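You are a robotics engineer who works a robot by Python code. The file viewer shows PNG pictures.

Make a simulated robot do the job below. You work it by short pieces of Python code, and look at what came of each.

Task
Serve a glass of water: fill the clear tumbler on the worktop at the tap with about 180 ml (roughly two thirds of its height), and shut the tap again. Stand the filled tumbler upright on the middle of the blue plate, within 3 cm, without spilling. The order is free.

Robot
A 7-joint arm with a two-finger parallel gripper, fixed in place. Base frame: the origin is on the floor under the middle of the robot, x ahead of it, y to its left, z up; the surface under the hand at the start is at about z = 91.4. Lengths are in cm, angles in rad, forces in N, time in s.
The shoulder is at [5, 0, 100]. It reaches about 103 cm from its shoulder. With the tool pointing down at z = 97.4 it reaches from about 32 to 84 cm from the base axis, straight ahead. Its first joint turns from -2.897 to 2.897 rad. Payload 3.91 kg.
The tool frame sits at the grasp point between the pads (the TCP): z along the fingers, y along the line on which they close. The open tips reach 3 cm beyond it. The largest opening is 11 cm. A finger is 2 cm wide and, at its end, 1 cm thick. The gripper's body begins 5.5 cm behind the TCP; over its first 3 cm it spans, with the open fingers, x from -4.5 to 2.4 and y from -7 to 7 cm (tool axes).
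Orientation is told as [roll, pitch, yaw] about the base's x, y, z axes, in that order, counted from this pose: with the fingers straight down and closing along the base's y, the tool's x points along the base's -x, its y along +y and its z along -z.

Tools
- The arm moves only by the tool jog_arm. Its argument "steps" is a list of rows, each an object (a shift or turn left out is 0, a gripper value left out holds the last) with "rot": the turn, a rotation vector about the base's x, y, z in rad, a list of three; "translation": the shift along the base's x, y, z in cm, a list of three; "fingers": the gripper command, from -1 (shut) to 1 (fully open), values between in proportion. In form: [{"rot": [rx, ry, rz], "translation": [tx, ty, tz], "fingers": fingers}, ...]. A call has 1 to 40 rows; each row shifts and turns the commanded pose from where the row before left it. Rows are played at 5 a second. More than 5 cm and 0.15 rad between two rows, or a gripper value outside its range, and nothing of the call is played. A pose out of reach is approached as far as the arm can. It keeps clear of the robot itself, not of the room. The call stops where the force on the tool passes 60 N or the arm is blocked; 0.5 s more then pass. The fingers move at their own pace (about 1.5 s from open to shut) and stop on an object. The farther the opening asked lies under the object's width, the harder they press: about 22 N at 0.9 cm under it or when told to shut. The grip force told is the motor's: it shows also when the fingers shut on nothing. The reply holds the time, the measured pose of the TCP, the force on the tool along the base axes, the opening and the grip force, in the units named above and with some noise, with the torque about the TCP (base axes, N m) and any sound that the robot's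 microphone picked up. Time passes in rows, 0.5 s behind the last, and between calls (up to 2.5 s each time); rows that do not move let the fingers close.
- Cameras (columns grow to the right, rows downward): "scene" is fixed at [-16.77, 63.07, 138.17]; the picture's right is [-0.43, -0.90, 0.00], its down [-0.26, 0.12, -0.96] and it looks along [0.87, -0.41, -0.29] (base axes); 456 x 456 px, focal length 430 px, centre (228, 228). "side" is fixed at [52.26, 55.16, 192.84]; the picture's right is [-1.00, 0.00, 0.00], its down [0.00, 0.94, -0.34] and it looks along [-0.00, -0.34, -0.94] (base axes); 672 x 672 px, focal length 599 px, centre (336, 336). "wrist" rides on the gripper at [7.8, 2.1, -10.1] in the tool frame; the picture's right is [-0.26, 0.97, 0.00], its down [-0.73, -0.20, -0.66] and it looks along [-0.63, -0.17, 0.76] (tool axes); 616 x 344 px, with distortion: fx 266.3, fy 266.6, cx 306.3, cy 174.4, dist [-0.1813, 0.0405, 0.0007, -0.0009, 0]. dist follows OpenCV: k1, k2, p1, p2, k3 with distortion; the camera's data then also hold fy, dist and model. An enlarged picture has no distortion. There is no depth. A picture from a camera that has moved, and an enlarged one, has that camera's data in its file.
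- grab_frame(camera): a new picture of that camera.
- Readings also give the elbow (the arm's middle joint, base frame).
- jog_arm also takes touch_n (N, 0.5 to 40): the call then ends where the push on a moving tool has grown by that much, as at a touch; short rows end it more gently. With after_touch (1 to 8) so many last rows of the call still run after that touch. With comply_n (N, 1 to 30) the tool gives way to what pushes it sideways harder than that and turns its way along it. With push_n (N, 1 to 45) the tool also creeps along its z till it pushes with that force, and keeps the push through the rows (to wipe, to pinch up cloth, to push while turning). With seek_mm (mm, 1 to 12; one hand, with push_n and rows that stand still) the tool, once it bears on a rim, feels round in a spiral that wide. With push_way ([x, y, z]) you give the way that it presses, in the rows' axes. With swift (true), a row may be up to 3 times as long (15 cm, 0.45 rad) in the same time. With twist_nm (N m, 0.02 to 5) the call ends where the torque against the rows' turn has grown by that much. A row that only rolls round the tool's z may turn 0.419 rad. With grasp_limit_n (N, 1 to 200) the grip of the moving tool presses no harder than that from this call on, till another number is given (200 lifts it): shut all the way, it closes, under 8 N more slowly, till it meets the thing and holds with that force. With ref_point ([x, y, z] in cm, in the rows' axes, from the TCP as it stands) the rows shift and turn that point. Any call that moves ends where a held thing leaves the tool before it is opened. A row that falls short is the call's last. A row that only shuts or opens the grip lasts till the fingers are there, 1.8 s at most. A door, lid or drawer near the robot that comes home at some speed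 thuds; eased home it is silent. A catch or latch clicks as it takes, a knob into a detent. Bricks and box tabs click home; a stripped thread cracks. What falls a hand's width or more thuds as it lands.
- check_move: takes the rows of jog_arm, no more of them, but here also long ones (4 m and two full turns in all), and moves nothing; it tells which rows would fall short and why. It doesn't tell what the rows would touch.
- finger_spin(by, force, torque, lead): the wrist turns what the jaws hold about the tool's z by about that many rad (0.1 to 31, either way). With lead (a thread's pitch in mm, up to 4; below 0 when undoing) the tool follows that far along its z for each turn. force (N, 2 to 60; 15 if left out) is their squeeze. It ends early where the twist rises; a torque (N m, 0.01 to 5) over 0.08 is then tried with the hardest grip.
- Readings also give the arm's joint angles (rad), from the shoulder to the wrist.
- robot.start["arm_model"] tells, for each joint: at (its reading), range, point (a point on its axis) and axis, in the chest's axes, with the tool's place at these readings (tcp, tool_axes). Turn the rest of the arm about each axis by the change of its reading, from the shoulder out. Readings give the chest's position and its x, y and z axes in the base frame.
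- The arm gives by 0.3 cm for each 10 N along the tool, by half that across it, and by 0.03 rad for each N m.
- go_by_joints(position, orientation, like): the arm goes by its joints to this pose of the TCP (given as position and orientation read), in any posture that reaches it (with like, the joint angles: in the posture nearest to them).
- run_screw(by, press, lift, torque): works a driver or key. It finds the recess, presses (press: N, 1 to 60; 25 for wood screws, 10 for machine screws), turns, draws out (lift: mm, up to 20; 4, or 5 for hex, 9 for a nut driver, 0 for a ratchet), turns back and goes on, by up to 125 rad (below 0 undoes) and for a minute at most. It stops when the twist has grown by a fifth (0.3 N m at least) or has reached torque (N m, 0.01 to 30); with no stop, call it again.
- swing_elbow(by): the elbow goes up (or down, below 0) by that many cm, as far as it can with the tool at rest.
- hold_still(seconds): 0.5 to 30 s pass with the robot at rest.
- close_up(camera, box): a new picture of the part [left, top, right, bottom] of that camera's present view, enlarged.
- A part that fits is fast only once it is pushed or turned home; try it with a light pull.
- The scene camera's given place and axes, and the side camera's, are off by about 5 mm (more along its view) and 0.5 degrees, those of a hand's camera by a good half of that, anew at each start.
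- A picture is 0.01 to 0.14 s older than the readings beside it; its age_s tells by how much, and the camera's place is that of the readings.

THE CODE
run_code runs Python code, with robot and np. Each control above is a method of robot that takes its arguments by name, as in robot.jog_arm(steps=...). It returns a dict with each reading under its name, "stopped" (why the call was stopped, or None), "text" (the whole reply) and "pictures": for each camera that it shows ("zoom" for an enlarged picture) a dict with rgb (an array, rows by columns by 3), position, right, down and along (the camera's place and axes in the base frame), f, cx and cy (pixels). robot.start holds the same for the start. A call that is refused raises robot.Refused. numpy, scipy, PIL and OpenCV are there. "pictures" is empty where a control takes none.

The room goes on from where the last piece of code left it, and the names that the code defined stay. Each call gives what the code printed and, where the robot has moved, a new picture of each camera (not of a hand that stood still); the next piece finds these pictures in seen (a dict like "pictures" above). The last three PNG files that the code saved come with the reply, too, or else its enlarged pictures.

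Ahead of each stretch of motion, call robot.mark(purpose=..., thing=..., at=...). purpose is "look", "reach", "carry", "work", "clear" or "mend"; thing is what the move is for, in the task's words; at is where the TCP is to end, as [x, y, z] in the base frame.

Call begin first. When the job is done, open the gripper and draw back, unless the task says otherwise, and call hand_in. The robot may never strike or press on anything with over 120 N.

Request:
begin()

```text
The code runs in /workdir/runs/start0.
time: 0.0
position: [48.82, 21.57, 125.32]
orientation: [0.0, 0.0, 0.002]
ft_force: [0.1, 0.2, -0.3]
moment: [0.03, 0.02, -0.03]
grip_width: 10.98
finger_force: 0.2
joint angles: [-0.452, 0.119, 0.007, 1.438, 0.0, 1.585, 0.459]
elbow: [12.53, 4.19, 141.11]
chest position: [0.0, -0.05, 100.04]
chest axes: [[1.0, -0.0004, 0.0], [0.0004, 1.0, 0.0], [0.0, 0.0, 1.0]]
at 0 s; pictures: scene, wrist, side
```

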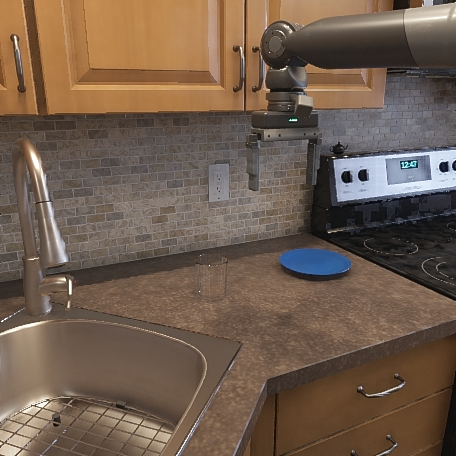

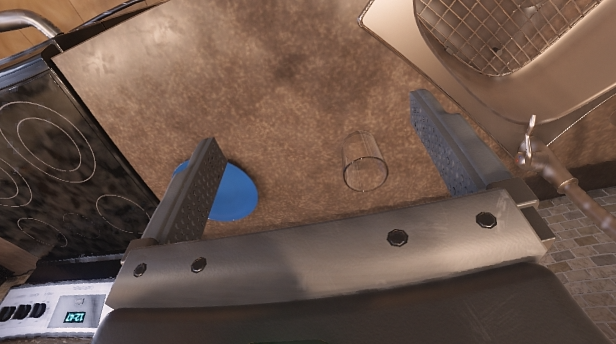

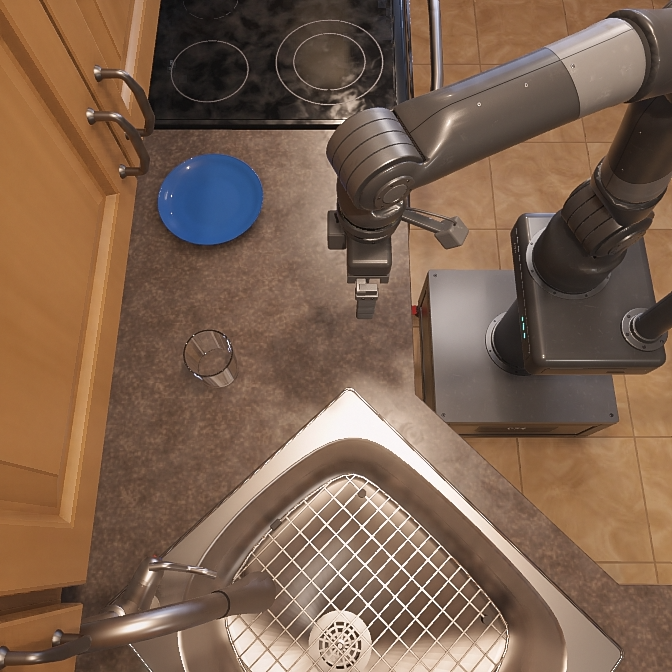

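```python
import numpy as np
from PIL import Image
print(robot.start.keys())
print(robot.start['arm_model'])
for k,v in robot.start['pictures'].items():
    print(k,{a:b for a,b in v.items() if a!='rgb'})
def cu(cam,box,name):
    r=robot.close_up(camera=cam,box=box)
    p=r['pictures']['zoom']
    Image.fromarray(p['rgb']).save(name+'.png')
    print(name,p['rgb'].shape,{a:b for a,b in p.items() if a!='rgb'})
    return p
z1=cu('scene',[0,125,200,325],'z1')
z2=cu('side',[70,500,290,672],'z2')
z3=cu('wrist',[480,90,616,226],'z3')
```

```text
dict_keys(['stopped', 'text', 'time', 'position', 'orientation', 'ft_force', 'moment', 'grip_width', 'finger_force', 'joint angles', 'elbow', 'chest position', 'chest axes', 'pictures', 'arm_model'])
{'at': [-0.45274, 0.11816, 0.00628, 1.43798, -0.00087, 1.58546, 0.45937], 'range': [[-2.86234, 2.86234], [-1.46608, 2.05949], [-2.56563, 2.56563], [0.03491, 2.56563], [-2.86234, 2.86234], [-2.00713, 2.00713], [-3.00197, 3.00197]], 'point': [[5.0, 0.0, -17.98], [5.0, 0.0, 0.02], [6.33, 0.64, 12.54], [12.97, 3.9, 41.26], [24.4, 9.54, 45.41], [48.78, 21.59, 45.81], [48.78, 21.59, 38.81]], 'axis': [[0.0, 0.0, -1.0], [-0.4374, 0.8993, 0.0], [0.106, 0.0515, 0.993], [-0.443, 0.8965, 0.0008], [0.8964, 0.443, 0.0147], [-0.443, 0.8965, -0.0001], [0.0, -0.0001, -1.0]], 'slides': [False, False, False, False, False, False, False], 'tcp': [48.78, 21.59, 25.31], 'tool_axes': [[-1.0, 0.0004, 0.0], [0.0004, 1.0, -0.0001], [0.0, -0.0001, -1.0]]}
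scene {'position': array([-16.77,  63.07, 138.17]), 'right': array([-0.428 , -0.9038,  0.    ]), 'down': array([-0.2614,  0.1238, -0.9573]), 'along': array([ 0.8652, -0.4097, -0.2892]), 'f': 429.8, 'cx': 228.0, 'cy': 228.0, 'age_s': 0.069}
wrist {'position': array([ 41.05,  23.75, 135.23]), 'right': array([ 2.591e-01,  9.658e-01, -5.000e-04]), 'down': array([ 0.7294, -0.1954,  0.6557]), 'along': array([ 0.6331, -0.1702, -0.755 ]), 'f': 266.3, 'cx': 306.3, 'cy': 174.4, 'fy': 266.6, 'dist': array([-0.1813,  0.0405,  0.0007, -0.0009,  0.    ]), 'model': 'radial', 'age_s': 0.067}
side {'position': array([ 52.26,  55.16, 192.84]), 'right': array([-1.e+00,  6.e-04,  0.e+00]), 'down': array([ 6.000e-04,  9.417e-01, -3.365e-01]), 'along': array([-2.000e-04, -3.365e-01, -9.417e-01]), 'f': 599.4, 'cx': 336.0, 'cy': 336.0, 'age_s': 0.082}
z1 (456, 456, 3) {'position': array([-16.77,  63.07, 138.17]), 'right': array([-0.428 , -0.9038,  0.    ]), 'down': array([-0.2614,  0.1238, -0.9573]), 'along': array([ 0.8652, -0.4097, -0.2892]), 'f': 979.9, 'cx': 519.8, 'cy': 234.8, 'age_s': 0.069}
z2 (672, 672, 3) {'position': array([ 52.26,  55.16, 192.84]), 'right': array([-1.e+00,  6.e-04,  0.e+00]), 'down': array([ 6.000e-04,  9.417e-01, -3.365e-01]), 'along': array([-2.000e-04, -3.365e-01, -9.417e-01]), 'f': 1831.0, 'cx': 812.5, 'cy': -354.3, 'age_s': 0.082}
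z3 (346, 616, 3) {'position': array([ 41.05,  23.75, 135.23]), 'right': array([ 2.591e-01,  9.658e-01, -5.000e-04]), 'down': array([ 0.7294, -0.1954,  0.6557]), 'along': array([ 0.6331, -0.1702, -0.755 ]), 'f': 539.6, 'cx': -177.5, 'cy': 216.1, 'age_s': 0.067}
at 0 s; pictures: z1.png, z2.png, z3.png
```

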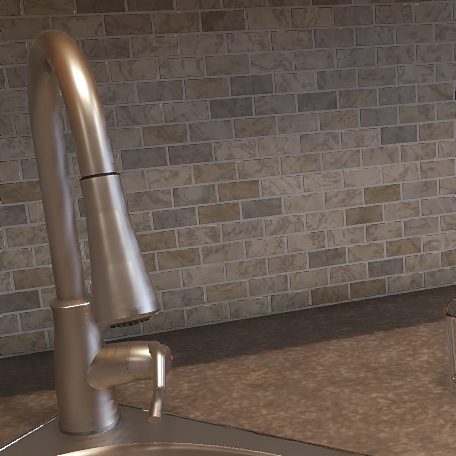

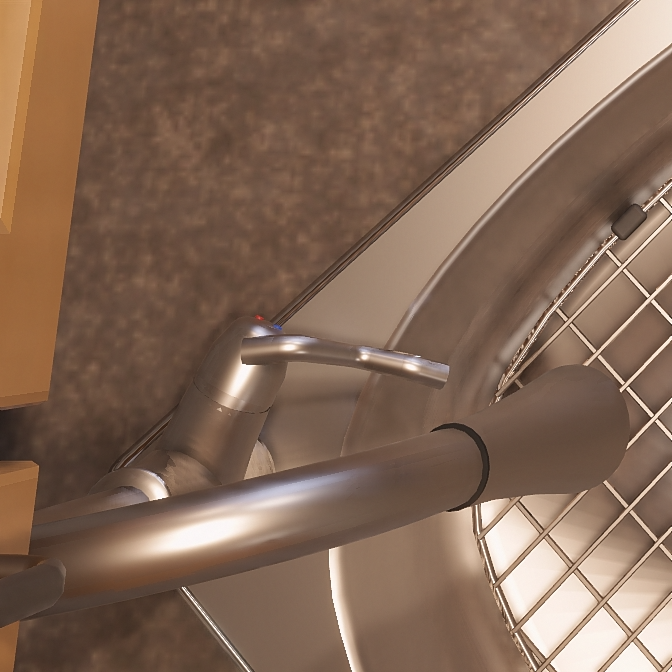

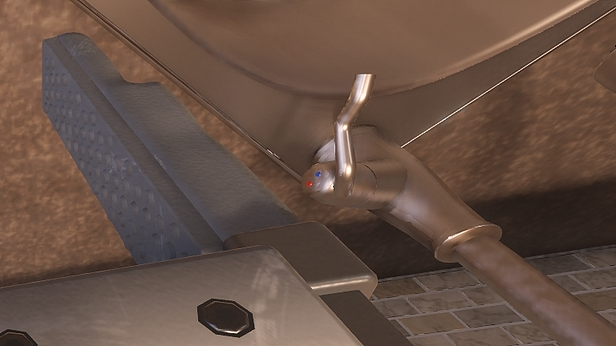

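```python
z4=cu('scene',[15,245,95,325],'z4')
z5=cu('side',[115,535,230,650],'z5')
z6=cu('wrist',[495,105,575,185],'z6')
```

```text
z4 (456, 456, 3) {'position': array([-16.77,  63.07, 138.17]), 'right': array([-0.428 , -0.9038,  0.    ]), 'down': array([-0.2614,  0.1238, -0.9573]), 'along': array([ 0.8652, -0.4097, -0.2892]), 'f': 2449.8, 'cx': 1214.1, 'cy': -96.9, 'age_s': 0.069}
z5 (672, 672, 3) {'position': array([ 52.26,  55.16, 192.84]), 'right': array([-1.e+00,  6.e-04,  0.e+00]), 'down': array([ 6.000e-04,  9.417e-01, -3.365e-01]), 'along': array([-2.000e-04, -3.365e-01, -9.417e-01]), 'f': 3502.8, 'cx': 1291.4, 'cy': -1162.9, 'age_s': 0.082}
z6 (346, 616, 3) {'position': array([ 41.05,  23.75, 135.23]), 'right': array([ 2.591e-01,  9.658e-01, -5.000e-04]), 'down': array([ 0.7294, -0.1954,  0.6557]), 'along': array([ 0.6331, -0.1702, -0.755 ]), 'f': 932.7, 'cx': -642.5, 'cy': 302.1, 'age_s': 0.067}
at 0 s; pictures: z4.png, z5.png, z6.png
```

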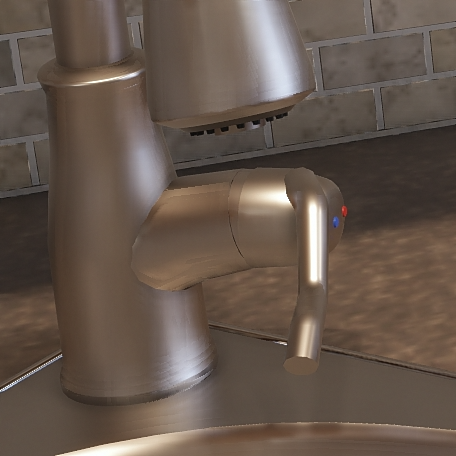

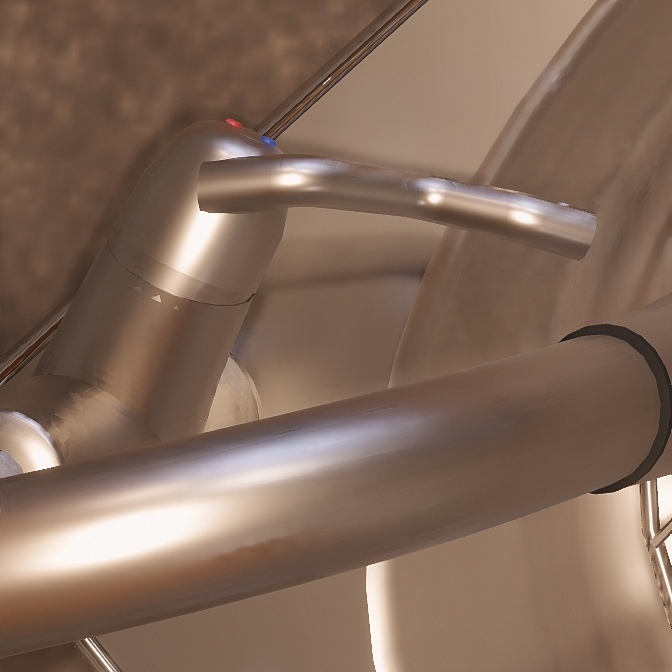

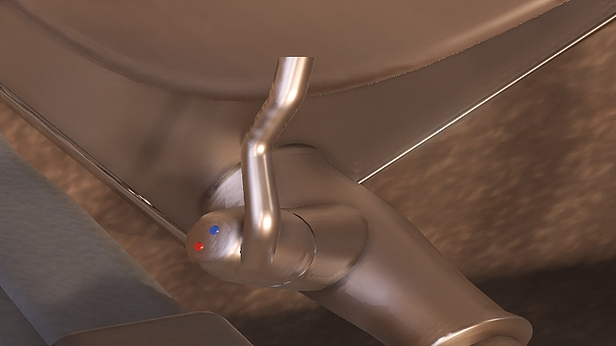

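```python
z7=cu('scene',[174,240,250,316],'z7')
z8=cu('side',[155,302,267,414],'z8')
z9=cu('wrist',[320,120,410,200],'z9')
```

```text
z7 (456, 456, 3) {'position': array([-16.77,  63.07, 138.17]), 'right': array([-0.428 , -0.9038,  0.    ]), 'down': array([-0.2614,  0.1238, -0.9573]), 'along': array([ 0.8652, -0.4097, -0.2892]), 'f': 2578.7, 'cx': 324.0, 'cy': -72.0, 'age_s': 0.069}
z8 (672, 672, 3) {'position': array([ 52.26,  55.16, 192.84]), 'right': array([-1.e+00,  6.e-04,  0.e+00]), 'down': array([ 6.000e-04,  9.417e-01, -3.365e-01]), 'along': array([-2.000e-04, -3.365e-01, -9.417e-01]), 'f': 3596.6, 'cx': 1086.0, 'cy': 204.0, 'age_s': 0.082}
z9 (346, 616, 3) {'position': array([ 41.05,  23.75, 135.23]), 'right': array([ 2.591e-01,  9.658e-01, -5.000e-04]), 'down': array([ 0.7294, -0.1954,  0.6557]), 'along': array([ 0.6331, -0.1702, -0.755 ]), 'f': 1114.3, 'cx': 54.0, 'cy': 236.3, 'age_s': 0.067}
at 0 s; pictures: z7.png, z8.png, z9.png
```

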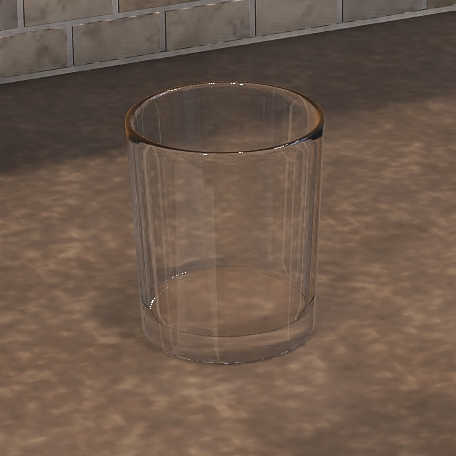

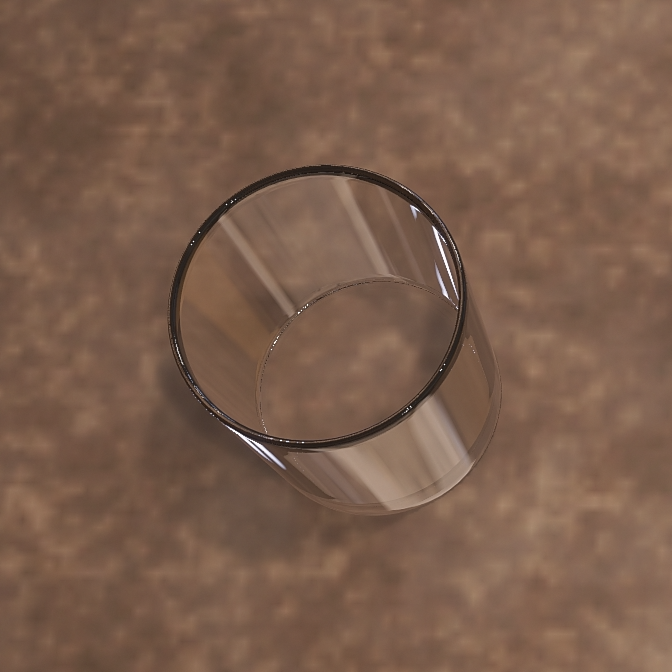

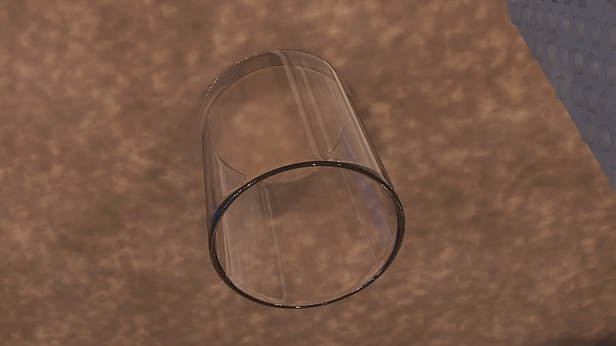

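```python
import cv2
np.set_printoptions(precision=2,suppress=True)
def ray(p,uv):
    u,v=uv
    if 'dist' in p:
        K=np.array([[p['f'],0,p['cx']],[0,p['fy'],p['cy']],[0,0,1]])
        xy=cv2.undistortPointsIter(np.array([[[u,v]]],float),K,np.array(p['dist']),None,None,(3,100,1e-9))[0,0]
    else:
        xy=[(u-p['cx'])/p['f'],(v-p['cy'])/p['f']]
    d=p['right']*xy[0]+p['down']*xy[1]+p['along']
    return np.array(p['position'],float),d/np.linalg.norm(d)
def proj(p,X):
    X=np.atleast_2d(X)-p['position']
    x=X@p['right']/(X@p['along']);y=X@p['down']/(X@p['along'])
    if 'dist' in p:
        k1,k2,p1,p2,k3=p['dist'];r2=x*x+y*y
        s=1+k1*r2+k2*r2*r2
        x,y=x*s+2*p1*x*y+p2*(r2+2*x*x),y*s+p1*(r2+2*y*y)+2*p2*x*y
    return np.c_[p['cx']+p['f']*x,p['cy']+p.get('fy',p['f'])*y].squeeze()
def tri(*obs):
    A=np.zeros((3,3));b=np.zeros(3)
    rs=[ray(p,uv) for p,uv in obs]
    for o,d in rs:
        M=np.eye(3)-np.outer(d,d);A+=M;b+=M@o
    X=np.linalg.solve(A,b)
    return X,np.array([np.linalg.norm(np.cross(X-o,d)) for o,d in rs])
def onz(p,uv,z):
    o,d=ray(p,uv);return o+d*(z-o[2])/d[2]
print('rim',tri((z7,(225,118)),(z8,(317,306)),(z9,(307,234))))
print('bottom',tri((z7,(228,325)),(z8,(379,398)),(z9,(272,112))))
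print('lever tip',tri((z4,(301,366)),(z5,(591,237)),(z6,(296,57))))
print('red',tri((z4,(345,211)),(z5,(233,123)),(z6,(199,246))))
print('blue',tri((z4,(336,223)),(z5,(269,141)),(z6,(214,230))))
print('bend',tri((z4,(313,285)),(z5,(432,200)),(z6,(256,148))))
print('bend0',tri((z4,(313,200)),(z5,(290,181)),(z6,(263,225))))
print('root',tri((z4,(298,180)),(z5,(203,187)),(z6,(258,275))))
S=robot.start['pictures']
print('plate',tri((S['scene'],(315,262)),(S['side'],(210.5,199))))
print('sink corner',tri((S['scene'],(241,343)),(S['side'],(349,388)),(S['wrist'],(358,22))))
z10=cu('scene',[270,220,360,310],'z10')
z11=cu('side',[150,139,270,259],'z11')
z12=cu('side',[170,380,600,672],'z12')
```

```text
rim (array([ 72.57,  25.5 , 100.98]), array([0.31, 0.39, 0.54]))
bottom (array([72.67, 25.39, 91.9 ]), array([0.29, 0.36, 0.49]))
lever tip (array([70.05, 58.8 , 96.63]), array([0.3 , 0.13, 0.32]))
red (array([78.78, 56.09, 98.68]), array([0.29, 0.23, 0.34]))
blue (array([77.87, 56.52, 98.64]), array([0.29, 0.21, 0.34]))
bend (array([73.93, 57.82, 97.83]), array([0.18, 0.07, 0.18]))
bend0 (array([ 76.8 ,  57.37, 100.11]), array([0.26, 0.22, 0.3 ]))
root (array([ 79.09,  57.59, 100.42]), array([0.48, 0.17, 0.54]))
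plate (array([76.29, -8.41, 93.35]), array([0.07, 0.07]))
sink corner (array([49.86, 28.97, 92.  ]), array([0.31, 0.29, 0.46]))
z10 (456, 456, 3) {'position': array([-16.77,  63.07, 138.17]), 'right': array([-0.43, -0.9 ,  0.  ]), 'down': array([-0.26,  0.12, -0.96]), 'along': array([ 0.87, -0.41, -0.29]), 'f': 2177.6, 'cx': -212.8, 'cy': 40.5, 'age_s': 0.069}
z11 (672, 672, 3) {'position': array([ 52.26,  55.16, 192.84]), 'right': array([-1.,  0.,  0.]), 'down': array([ 0.  ,  0.94, -0.34]), 'along': array([-0.  , -0.34, -0.94]), 'f': 3356.9, 'cx': 1041.6, 'cy': 1103.2, 'age_s': 0.082}
z12 (672, 672, 3) {'position': array([ 52.26,  55.16, 192.84]), 'right': array([-1.,  0.,  0.]), 'down': array([ 0.  ,  0.94, -0.34]), 'along': array([-0.  , -0.34, -0.94]), 'f': 936.8, 'cx': 259.4, 'cy': 146.9, 'age_s': 0.082}
at 0 s; pictures: z10.png, z11.png, z12.png
```

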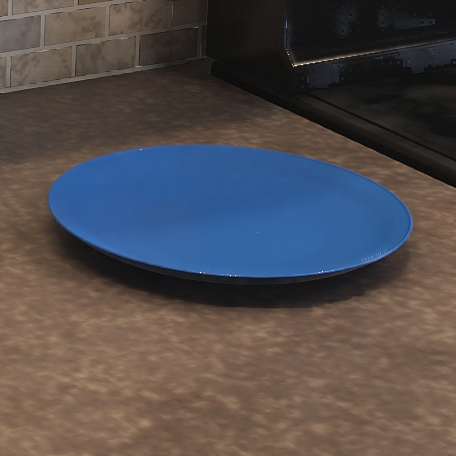

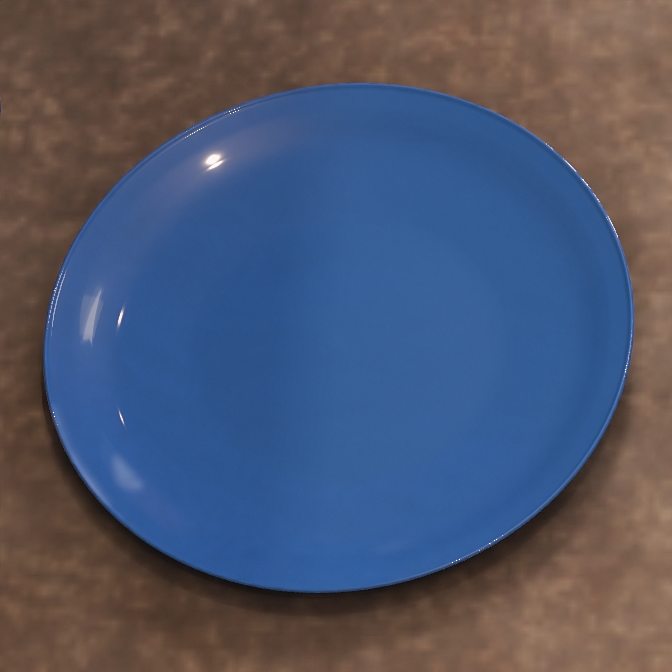

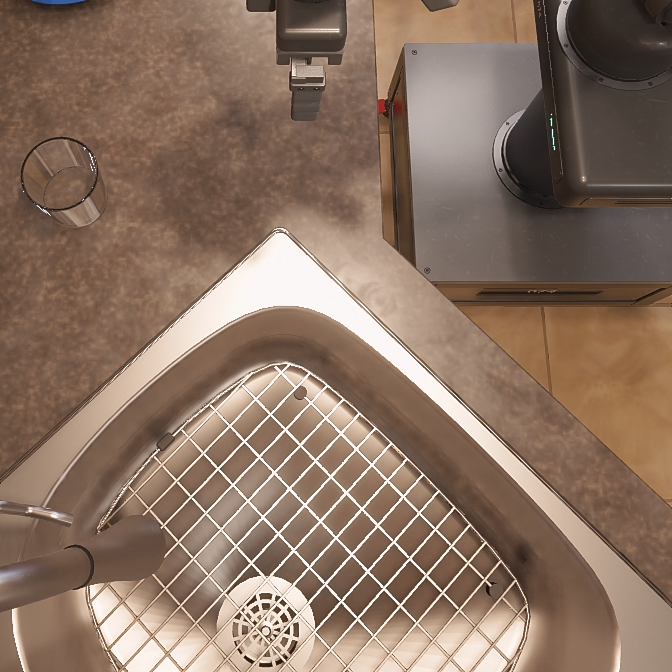

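```python
z13=cu('side',[310,170,480,340],'z13')
z14=cu('scene',[215,60,355,200],'z14')
z15=cu('side',[190,540,302,652],'z15')
```

```text
z13 (672, 672, 3) {'position': array([ 52.26,  55.16, 192.84]), 'right': array([-1.,  0.,  0.]), 'down': array([ 0.  ,  0.94, -0.34]), 'along': array([-0.  , -0.34, -0.94]), 'f': 2369.6, 'cx': 102.8, 'cy': 656.2, 'age_s': 0.082}
z14 (456, 456, 3) {'position': array([-16.77,  63.07, 138.17]), 'right': array([-0.43, -0.9 ,  0.  ]), 'down': array([-0.26,  0.12, -0.96]), 'along': array([ 0.87, -0.41, -0.29]), 'f': 1399.9, 'cx': 42.3, 'cy': 547.2, 'age_s': 0.069}
z15 (672, 672, 3) {'position': array([ 52.26,  55.16, 192.84]), 'right': array([-1.,  0.,  0.]), 'down': array([ 0.  ,  0.94, -0.34]), 'along': array([-0.  , -0.34, -0.94]), 'f': 3596.6, 'cx': 876.0, 'cy': -1224.0, 'age_s': 0.082}
at 0 s; pictures: z13.png, z14.png, z15.png
```

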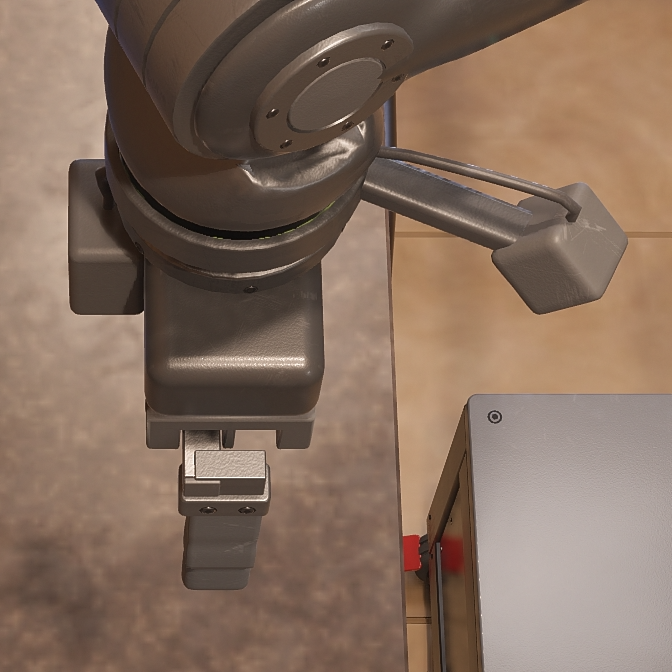

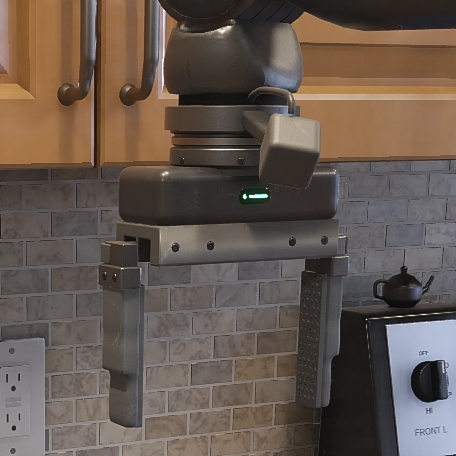

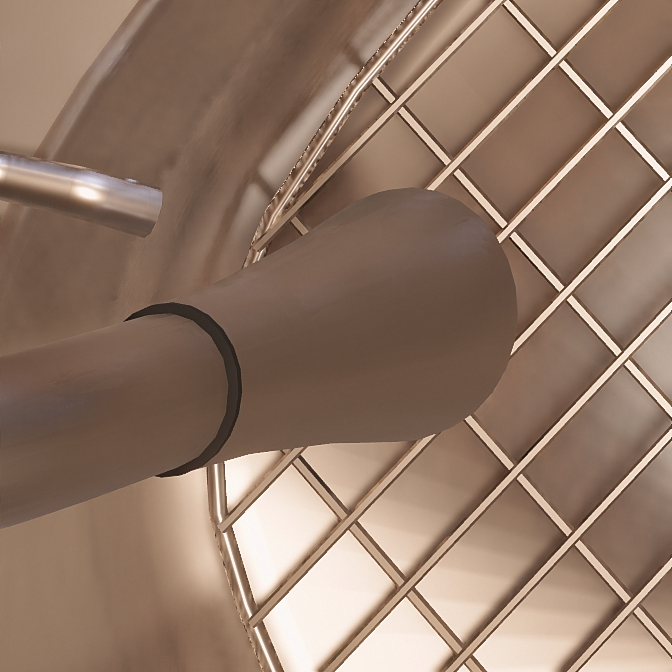

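```python
T0=np.array([48.80,21.57,125.32])
for nm,p in (('z13',z13),('z14',z14),('z3',z3),('wrist',S['wrist'])):
    print(nm)
    for d in ([1,6.5,-3],[-1,6.5,-3],[-1,5.5,-3],[1,5.5,-3],[1,-5.5,-3],[-1,-5.5,-3],[-1,-6.5,-3]):
        print(d,proj(p,T0+d))
print('spout end',tri((z4,(233,106)),(z15,(400,312))))
print('spout ring',tri((z1,(100,176)),(z15,(162,390))))
z16=cu('wrist',[330,0,410,60],'z16')
z17=cu('scene',[205,325,285,405],'z17')
z18=cu('side',[320,350,432,462],'z18')
```

```text
z13
[1, 6.5, -3] [179.47 600.28]
[-1, 6.5, -3] [242.22 600.25]
[-1, 5.5, -3] [241.58 571.08]
[1, 5.5, -3] [179.11 571.12]
[1, -5.5, -3] [175.37 266.57]
[-1, -5.5, -3] [234.93 266.53]
[-1, -6.5, -3] [234.36 240.25]
z14
[1, 6.5, -3] [ 99.76 427.17]
[-1, 6.5, -3] [117.12 434.17]
[-1, 5.5, -3] [133.53 432.48]
[1, 5.5, -3] [115.9  425.55]
[1, -5.5, -3] [282.73 408.87]
[-1, -5.5, -3] [302.99 415.05]
[-1, -6.5, -3] [317.45 413.57]
z3
[1, 6.5, -3] [ 61.53 107.56]
[-1, 6.5, -3] [63.26 37.97]
[-1, 5.5, -3] [21.48 48.05]
[1, 5.5, -3] [ 23.36 115.98]
[1, -5.5, -3] [-344.77  197.17]
[-1, -5.5, -3] [-376.83  144.25]
[-1, -6.5, -3] [-408.26  151.84]
wrist
[1, 6.5, -3] [419.28 123.06]
[-1, 6.5, -3] [418.71  91.14]
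[-1, 5.5, -3] [400.41  94.83]
[1, 5.5, -3] [402.31 126.5 ]
[1, -5.5, -3] [225.11 165.22]
[-1, -5.5, -3] [210.5  139.87]
[-1, -6.5, -3] [196.19 143.75]
spout end (array([ 62.43,  60.17, 109.42]), array([0.03, 0.03]))
spout ring (array([ 65.45,  60.81, 120.27]), array([0.06, 0.06]))
z16 (346, 616, 3) {'position': array([ 41.05,  23.75, 135.23]), 'right': array([ 0.26,  0.97, -0.  ]), 'down': array([ 0.73, -0.2 ,  0.66]), 'along': array([ 0.63, -0.17, -0.76]), 'f': 1181.1, 'cx': -6.7, 'cy': 872.5, 'age_s': 0.067}
z17 (456, 456, 3) {'position': array([-16.77,  63.07, 138.17]), 'right': array([-0.43, -0.9 ,  0.  ]), 'down': array([-0.26,  0.12, -0.96]), 'along': array([ 0.87, -0.41, -0.29]), 'f': 2449.8, 'cx': 131.1, 'cy': -552.9, 'age_s': 0.069}
z18 (672, 672, 3) {'position': array([ 52.26,  55.16, 192.84]), 'right': array([-1.,  0.,  0.]), 'down': array([ 0.  ,  0.94, -0.34]), 'along': array([-0.  , -0.34, -0.94]), 'f': 3596.6, 'cx': 96.0, 'cy': -84.0, 'age_s': 0.082}
at 0 s; pictures: z16.png, z17.png, z18.png
```

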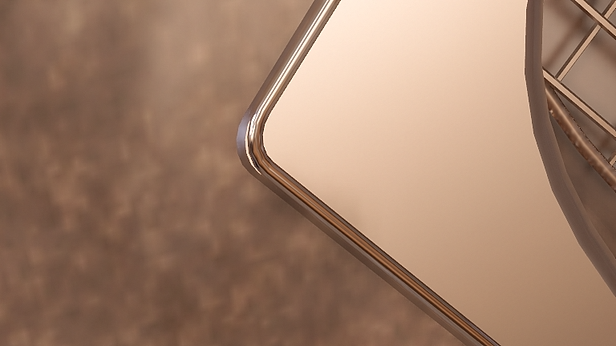

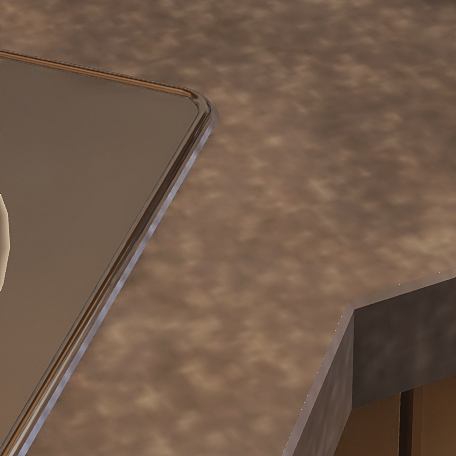

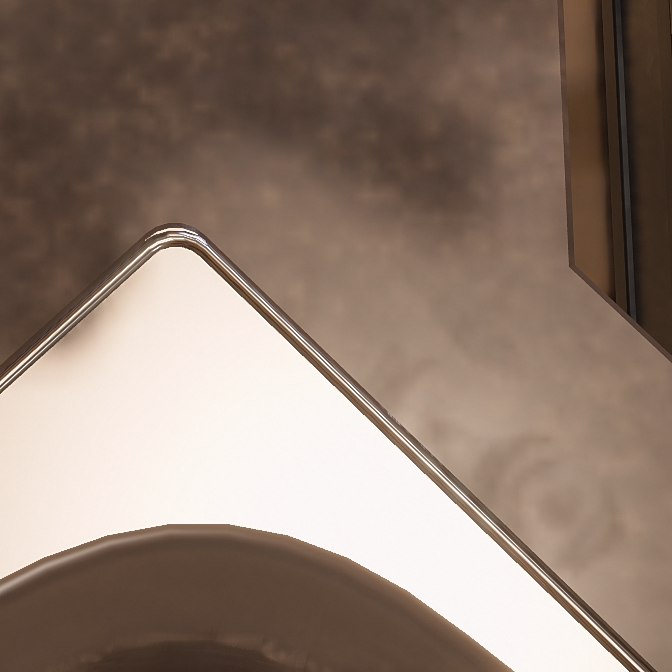

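```python
z19=cu('wrist',[160,120,280,230],'z19')
z20=cu('wrist',[0,30,160,270],'z20')
z21=cu('side',[150,0,420,200],'z21')
```

```text
z19 (346, 616, 3) {'position': array([ 41.05,  23.75, 135.23]), 'right': array([ 0.26,  0.97, -0.  ]), 'down': array([ 0.73, -0.2 ,  0.66]), 'along': array([ 0.63, -0.17, -0.76]), 'f': 786.1, 'cx': 577.3, 'cy': 171.5, 'age_s': 0.067}
z20 (346, 616, 3) {'position': array([ 41.05,  23.75, 135.23]), 'right': array([ 0.26,  0.97, -0.  ]), 'down': array([ 0.73, -0.2 ,  0.66]), 'along': array([ 0.63, -0.17, -0.76]), 'f': 308.2, 'cx': 453.2, 'cy': 208.8, 'age_s': 0.067}
z21 (672, 672, 3) {'position': array([ 52.26,  55.16, 192.84]), 'right': array([-1.,  0.,  0.]), 'down': array([ 0.  ,  0.94, -0.34]), 'along': array([-0.  , -0.34, -0.94]), 'f': 1491.9, 'cx': 462.9, 'cy': 836.3, 'age_s': 0.082}
at 0 s; pictures: z19.png, z20.png, z21.png
```

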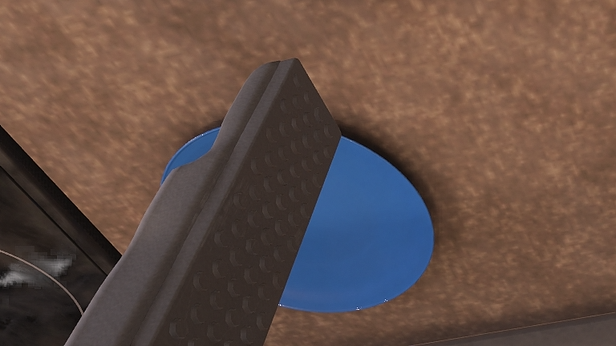

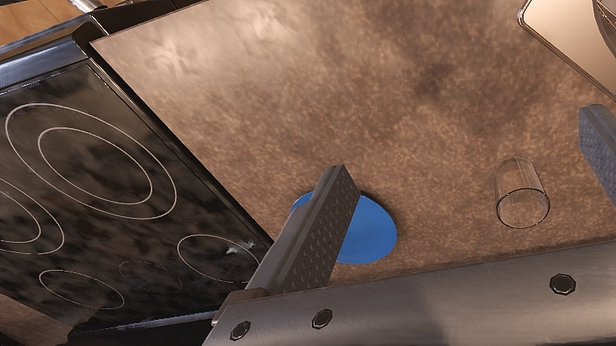

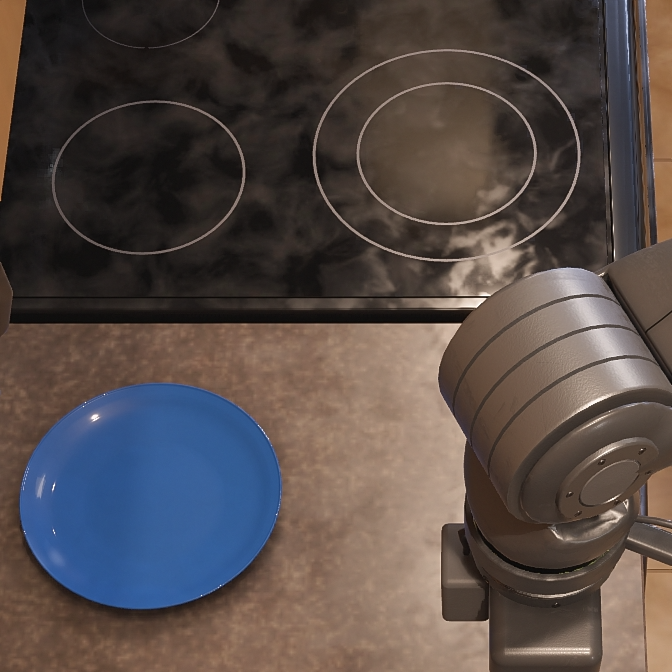

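```python
from scipy.spatial.transform import Rotation as Ro
from scipy.optimize import least_squares
def camname(p):
    if np.allclose(p['position'],S['scene']['position']):return 'scene'
    if np.allclose(p['position'],S['side']['position']):return 'side'
    return 'wrist'
CAL={k:np.zeros(6) for k in ('scene','side','wrist')}
def cor(p,cal=None):
    c=(cal or CAL)[camname(p)]
    R=np.c_[p['right'],p['down'],p['along']]
    R2=R@Ro.from_rotvec(c[3:]).as_matrix()
    q=dict(p);q['position']=np.array(p['position'])+R@c[:3];q['right'],q['down'],q['along']=R2.T
    return q
pts={'red':[(z4,(345,211)),(z5,(233,123)),(z6,(199,246))],
'blue':[(z4,(336,223)),(z5,(269,141)),(z6,(214,230))],
'tip':[(z4,(301,366)),(z5,(591,237)),(z6,(296,57))],
'sink':[(z17,(195,101)),(z18,(175,247)),(z16,(263,141))],
'cc':[(z17,(351,307)),(z18,(570,266))],
'spout':[(z4,(233,106)),(z15,(400,312))],
'ring':[(z1,(100,176)),(z15,(162,390))],
}
sig={'spout':4,'ring':3}
known=[(z13,(216,589),T0+[0,6.35,-2.9]),(z14,(141,427),T0+[-1,5.5,-2.95]),(z14,(296,403),T0+[1,-5.5,-2.95]),(z14,(316,407),T0+[-1,-5.5,-2.95]),
(z19,(296,58),T0+[-1,-5.5,-2.95]),(z19,(341,132),T0+[1,-5.5,-2.95]),(z3,(42,40),T0+[-1,5.5,-2.95]),(z3,(43,109),T0+[1,5.5,-2.95])]
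circ={'rim':[(z7,[(125,124),(325,117),(225,82),(225,154)]),(z8,[(168,322),(467,295),(325,165),(305,448)]),(z9,[(208,243),(406,218),(325,160),(295,308)])],
'plate':[(z10,[(48,198),(413,223),(195,144),(250,278)]),(z11,[(44,360),(634,315),(360,83),(310,592)]),(z19,[(434,238),(330,312),(190,138),(380,156)])],
'bot':[(z7,[(230,364),(170,354),(290,351)]),(z8,[(370,516),(501,385),(470,471)]),(z9,[(283,49),(210,88),(322,59)])]}
c0={'rim':[72.6,25.5,101,3.9],'plate':[76.3,-8.4,93.3,10],'bot':[72.6,25.5,91.5,3.6]}
names=list(pts);cn=list(circ)
def unpack(x):
    cal={k:x[6*i:6*i+6] for i,k in enumerate(CAL)}
    P={k:x[18+3*i:21+3*i] for i,k in enumerate(names)}
    o=18+3*len(names)
    C={k:x[o+4*i:o+4*i+4] for i,k in enumerate(cn)}
    return cal,P,C
ang=np.linspace(0,2*np.pi,361)
def circd(p,c,uv):
    Q=proj(p,np.c_[c[0]+c[3]*np.cos(ang),c[1]+c[3]*np.sin(ang),np.full(len(ang),c[2])])
    out=[]
    for u in uv:
        m=(Q[1:]+Q[:-1])/2;i=np.argmin(((m-u)**2).sum(1));t=Q[i+1]-Q[i];t/=np.linalg.norm(t)
        d=np.array(u)-Q[i];out.append(t[0]*d[1]-t[1]*d[0])
    return np.array(out)
def res(x):
    cal,P,C=unpack(x);r=[]
    for k in cal:
        s=.6 if k=='wrist' else 1
        r+=list(cal[k]/(np.array([.35,.35,.6,.006,.006,.006])*s))
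    for k in names:
        for p,uv in pts[k]: r+=list((proj(cor(p,cal),P[k])-uv)/(1.5*sig.get(k,1)))
    for p,uv,X in known: r+=list((proj(cor(p,cal),X)-uv)/(5 if camname(p)=='wrist' else 2.5))
    for k in cn:
        for p,uv in circ[k]: r+=list(circd(cor(p,cal),C[k],uv)/1.5)
    r+=[(P['cc'][2]-91.4)/.3,(C['bot'][2]-P['cc'][2]-.05)/.1]+list((C['bot'][:2]-C['rim'][:2])/.03)
    return np.array(r)
x0=np.r_[np.zeros(18),np.concatenate([tri(*pts[k])[0] for k in names]),np.concatenate([c0[k] for k in cn])]
sol=least_squares(res,x0,x_scale='jac')
cal,P,C=unpack(sol.x)
print(sol.cost,len(sol.fun));print({k:(v[:3],np.degrees(v[3:])) for k,v in cal.items()});print(P);print(C);print(sol.fun)
CAL=cal
```

```text
18.329651214389653 107
{'scene': (array([-0.44, -0.22,  0.83]), array([-0.3 , -0.03,  0.15])), 'side': (array([-0.11, -0.17,  0.64]), array([-0.33, -0.03, -0.11])), 'wrist': (array([-0.29,  0.18,  0.26]), array([ 0.03, -0.08, -0.4 ]))}
{'red': array([79.01, 56.19, 98.27]), 'blue': array([78.08, 56.61, 98.23]), 'tip': array([70.24, 58.9 , 96.23]), 'sink': array([50.12, 29.58, 91.83]), 'cc': array([38.73, 30.01, 91.28]), 'spout': array([ 62.46,  60.31, 109.39]), 'ring': array([ 65.47,  60.91, 120.12])}
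{'rim': array([ 72.94,  25.52, 100.6 ,   3.99]), 'plate': array([76.26, -7.65, 93.46,  9.98]), 'bot': array([72.93, 25.52, 91.44,  3.45])}
[-1.25 -0.62  1.39 -0.88 -0.09  0.45 -0.31 -0.48  1.06 -0.97 -0.09 -0.31
 -1.38  0.87  0.72  0.15 -0.39 -1.96 -0.38 -0.25  0.3   0.14 -0.55  0.32
 -0.04 -0.38  0.05  0.2  -0.37 -0.27  0.12  0.46 -0.94 -0.8   1.04 -1.1
 -0.37  0.1  -0.04 -0.38  0.04 -0.14 -0.13 -0.59  0.38  0.03  0.06 -0.
 -0.    0.04 -0.12  0.    0.   -0.03  0.24 -1.21  0.92 -0.12 -1.05 -0.29
 -0.76  0.6   0.48 -0.51  0.73  0.59 -0.42 -0.03 -0.62  0.21  0.53 -0.18
 -0.08 -0.47  0.27 -0.41 -0.03 -0.96  0.13  0.75  1.06 -0.39  0.16 -0.44
  0.77  0.71  0.11 -0.01 -0.37 -0.71  0.41  0.23  0.93  0.01  0.03 -0.37
 -0.06  0.2   0.99 -0.42 -0.23 -0.57 -0.24 -0.4   1.06 -0.11 -0.15]
at 0 s; pictures: none, as the robot has not moved
```

```python
def T(*obs): return tri(*[(cor(p),uv) for p,uv in obs])
print('bend',T((z4,(312,288)),(z5,(432,200)),(z6,(256,148))))
print('bend0',T((z4,(313,200)),(z5,(290,181)),(z6,(263,225))))
print('root',T((z4,(298,180)),(z5,(203,187)),(z6,(258,275))))
print('seam',T((z4,(246,218)),(z5,(182,262)),(z6,(283,246))))
print('collar',T((z4,(93,72)),(z3,(468,243))))
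print('base',T((z4,(139,372)),(z6,(270,195))))
# hub silhouettes
from PIL import ImageDraw
def big(p,box,s,name,marks=None):
    im=Image.fromarray(p['rgb']).crop(box);im=im.resize((int(im.width*s),int(im.height*s)),Image.LANCZOS)
    if marks is not None:
        d=ImageDraw.Draw(im)
        for u,v in np.atleast_2d(marks):
            u=(u-box[0])*s;v=(v-box[1])*s;d.ellipse([u-1.5,v-1.5,u+1.5,v+1.5],fill=(0,255,0))
    im.save(name+'.png')
big(z4,(110,140,370,400),3.5,'a')
big(z5,(20,90,340,450),2.6,'b')
big(z6,(170,40,420,320),3.4,'c')
```

```text
bend (array([74.17, 57.95, 97.35]), array([0.09, 0.12, 0.14]))
bend0 (array([77.01, 57.46, 99.71]), array([0.07, 0.07, 0.1 ]))
root (array([ 79.3 ,  57.68, 100.02]), array([0.25, 0.18, 0.38]))
seam (array([79.75, 59.68, 98.5 ]), array([0.15, 0.3 , 0.23]))
collar (array([ 82.21,  64.42, 104.41]), array([0.04, 0.04]))
base (array([82.43, 64.45, 91.69]), array([0.25, 0.25]))
at 0 s; pictures: a.png, b.png, c.png
```

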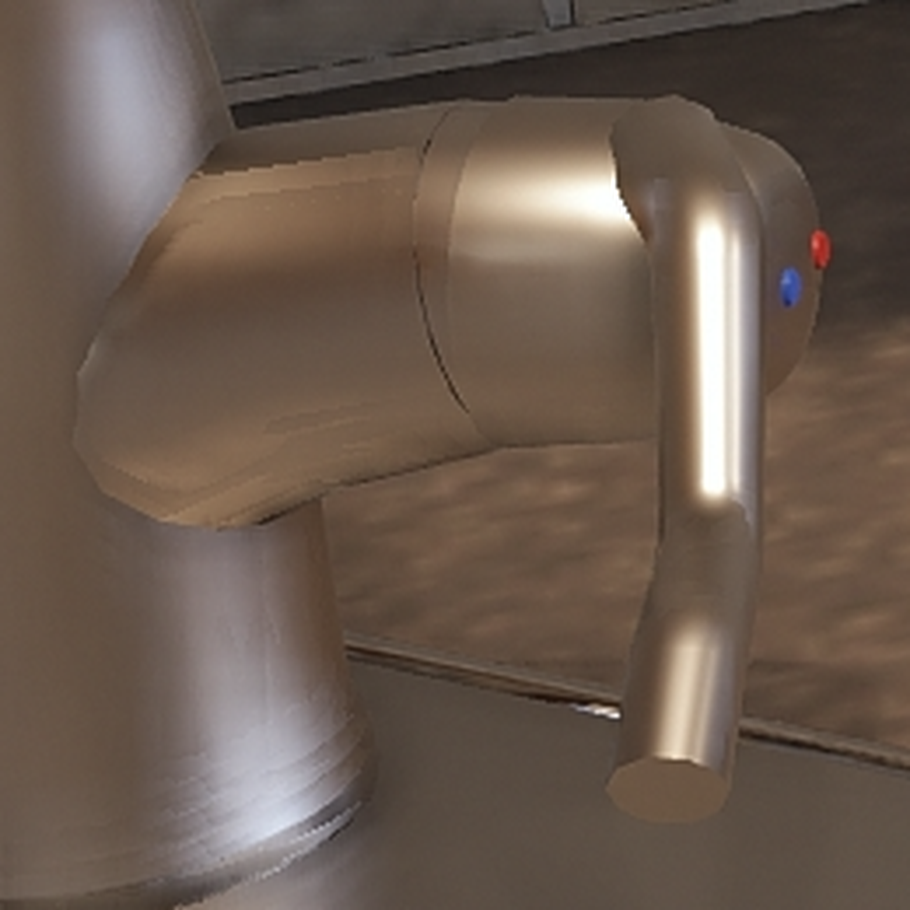

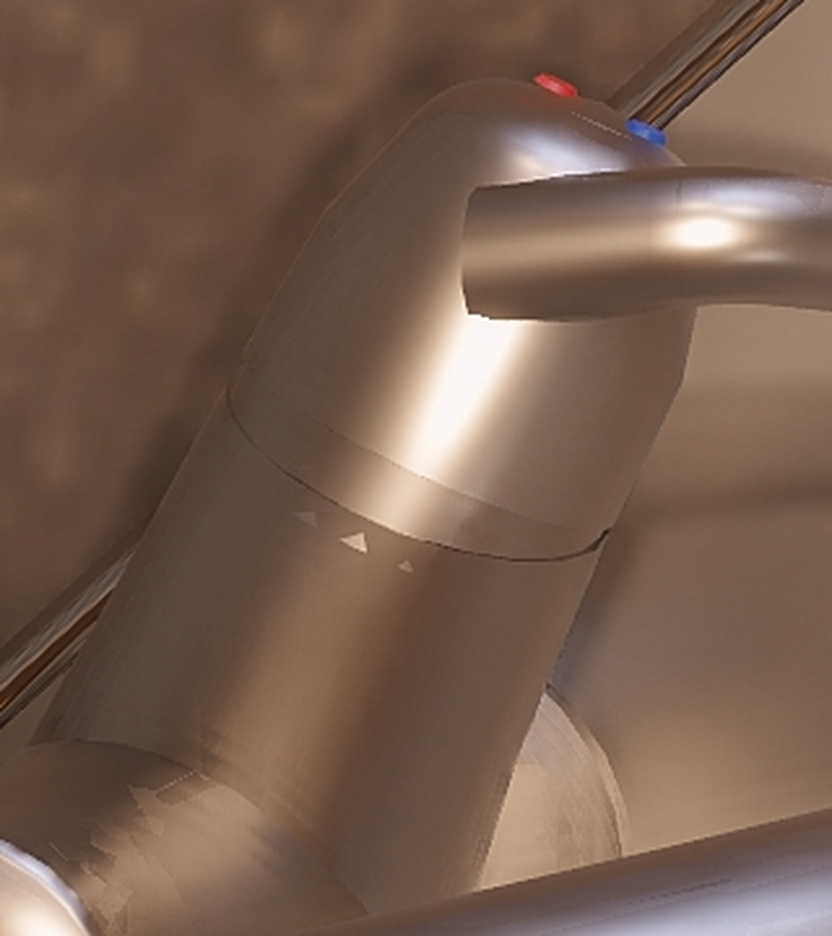

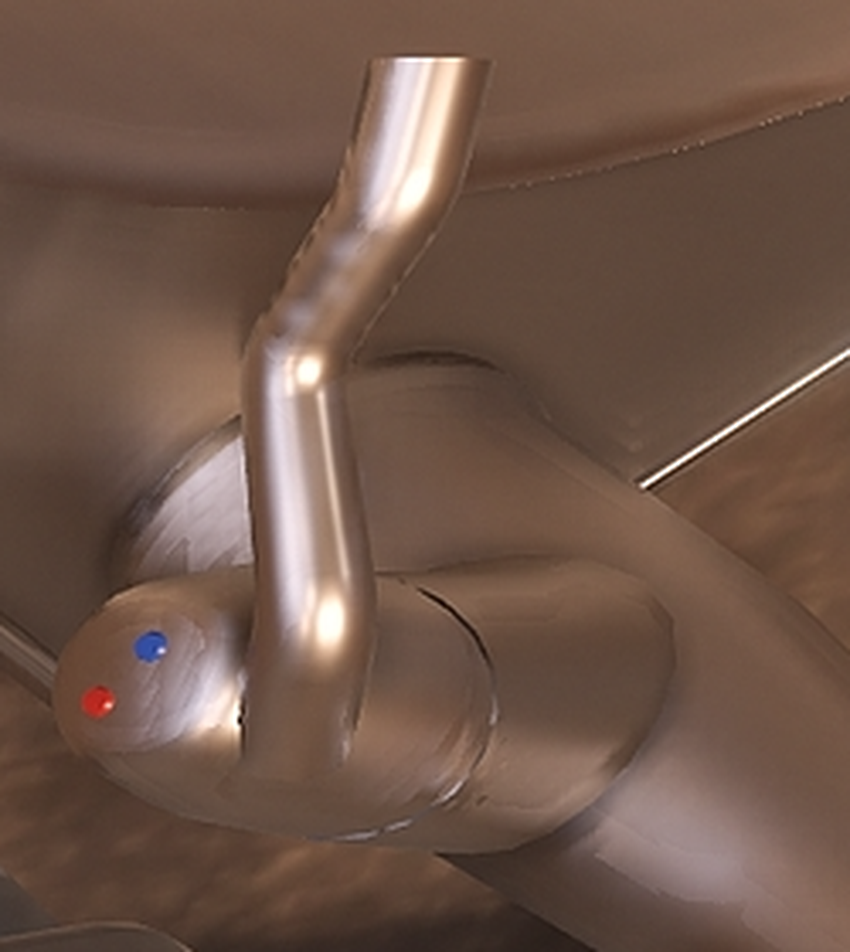

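```python
from scipy.spatial.transform import Slerp
from scipy.interpolate import CubicSpline, PchipInterpolator
R0=np.diag([-1.,1,-1])
def unit(v): v=np.array(v,float);return v/np.linalg.norm(v)
def Rof(r): return Ro.from_euler('xyz',r['orientation']).as_matrix()@R0
def Rtool(az,pitch,roll=0):
    return Ro.from_euler('z',az,degrees=True).as_matrix()@Ro.from_euler('y',-pitch,degrees=True).as_matrix()@R0@Ro.from_euler('z',roll,degrees=True).as_matrix()
last=robot.start
def pose(): return np.array(last['position'],float),Rof(last)
def fing(w): return float(np.clip(w/5.5-1,-1,1))
def bez(Ps,s):
    Ps=[np.array(p,float) for p in Ps]
    while len(Ps)>1: Ps=[a*(1-s)+b*s for a,b in zip(Ps[:-1],Ps[1:])]
    return Ps[0]
def ease(t): return .5-.5*np.cos(np.pi*np.clip(t,0,1))
def mj(t): t=np.clip(t,0,1);return t**3*(10-15*t+6*t*t)
def path(Ps,Ra,Rb,n,prof=ease,rs=(0,1)):
    rv=Ro.from_matrix(Rb@Ra.T).as_rotvec()
    return [(bez(Ps,prof(i/n)),Ro.from_rotvec(rv*prof((i/n-rs[0])/(rs[1]-rs[0]))).as_matrix()@Ra) for i in range(n+1)]
def rows(poses,f=None):
    out=[]
    for i,((p,R),(q,Q)) in enumerate(zip(poses[:-1],poses[1:])):
        d={'translation':[float(a) for a in q-p],'rot':[float(a) for a in Ro.from_matrix(Q@R.T).as_rotvec()]}
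        if f is not None:
            v=f.get(i) if isinstance(f,dict) else f
            if v is not None:d['fingers']=v
        out.append(d)
    return out
def mx(rs): return max(np.linalg.norm(r.get('translation',[0])) for r in rs),max(np.linalg.norm(r.get('rot',[0])) for r in rs),len(rs)
def jog(rs,**k):
    global last
    last=robot.jog_arm(steps=rs,**k);print(last['text']);return last
print('bend2',T((z4,(305,326)),(z5,(515,218)),(z6,(286,100))))
print('handle low',T((z14,(66,94)),(S['side'],(124,171))))
RL=Rtool(76,60,-90);print(RL)
LG=np.array([71.3,58.65,96.27])
PL=LG-1.7*RL[:,2]
p,R=pose()
pre=PL-5*RL[:,2]
ps=path([p,p+[8,8,-2],pre-9*RL[:,2]+[0,0,2],pre],R,RL,16,rs=(0,.9))
rs=rows(ps,{3:fing(3.6)});print(mx(rs),pre)
print(robot.check_move(steps=rs+rows([(pre,RL),(PL,RL)]))['text'])
```

```text
bend2 (array([72.  , 58.49, 96.99]), array([0.03, 0.05, 0.03]))
handle low (array([ 74.29,  18.47, 139.64]), array([0.13, 0.13]))
[[ 0.97 -0.12  0.21]
 [-0.24 -0.49  0.84]
 [-0.   -0.87 -0.5 ]]
(np.float64(5.21267112199613), np.float64(0.3181216621395473), 16) [69.9  53.02 99.62]
every row is in reach
at 0 s; pictures: scene, wrist, side
```

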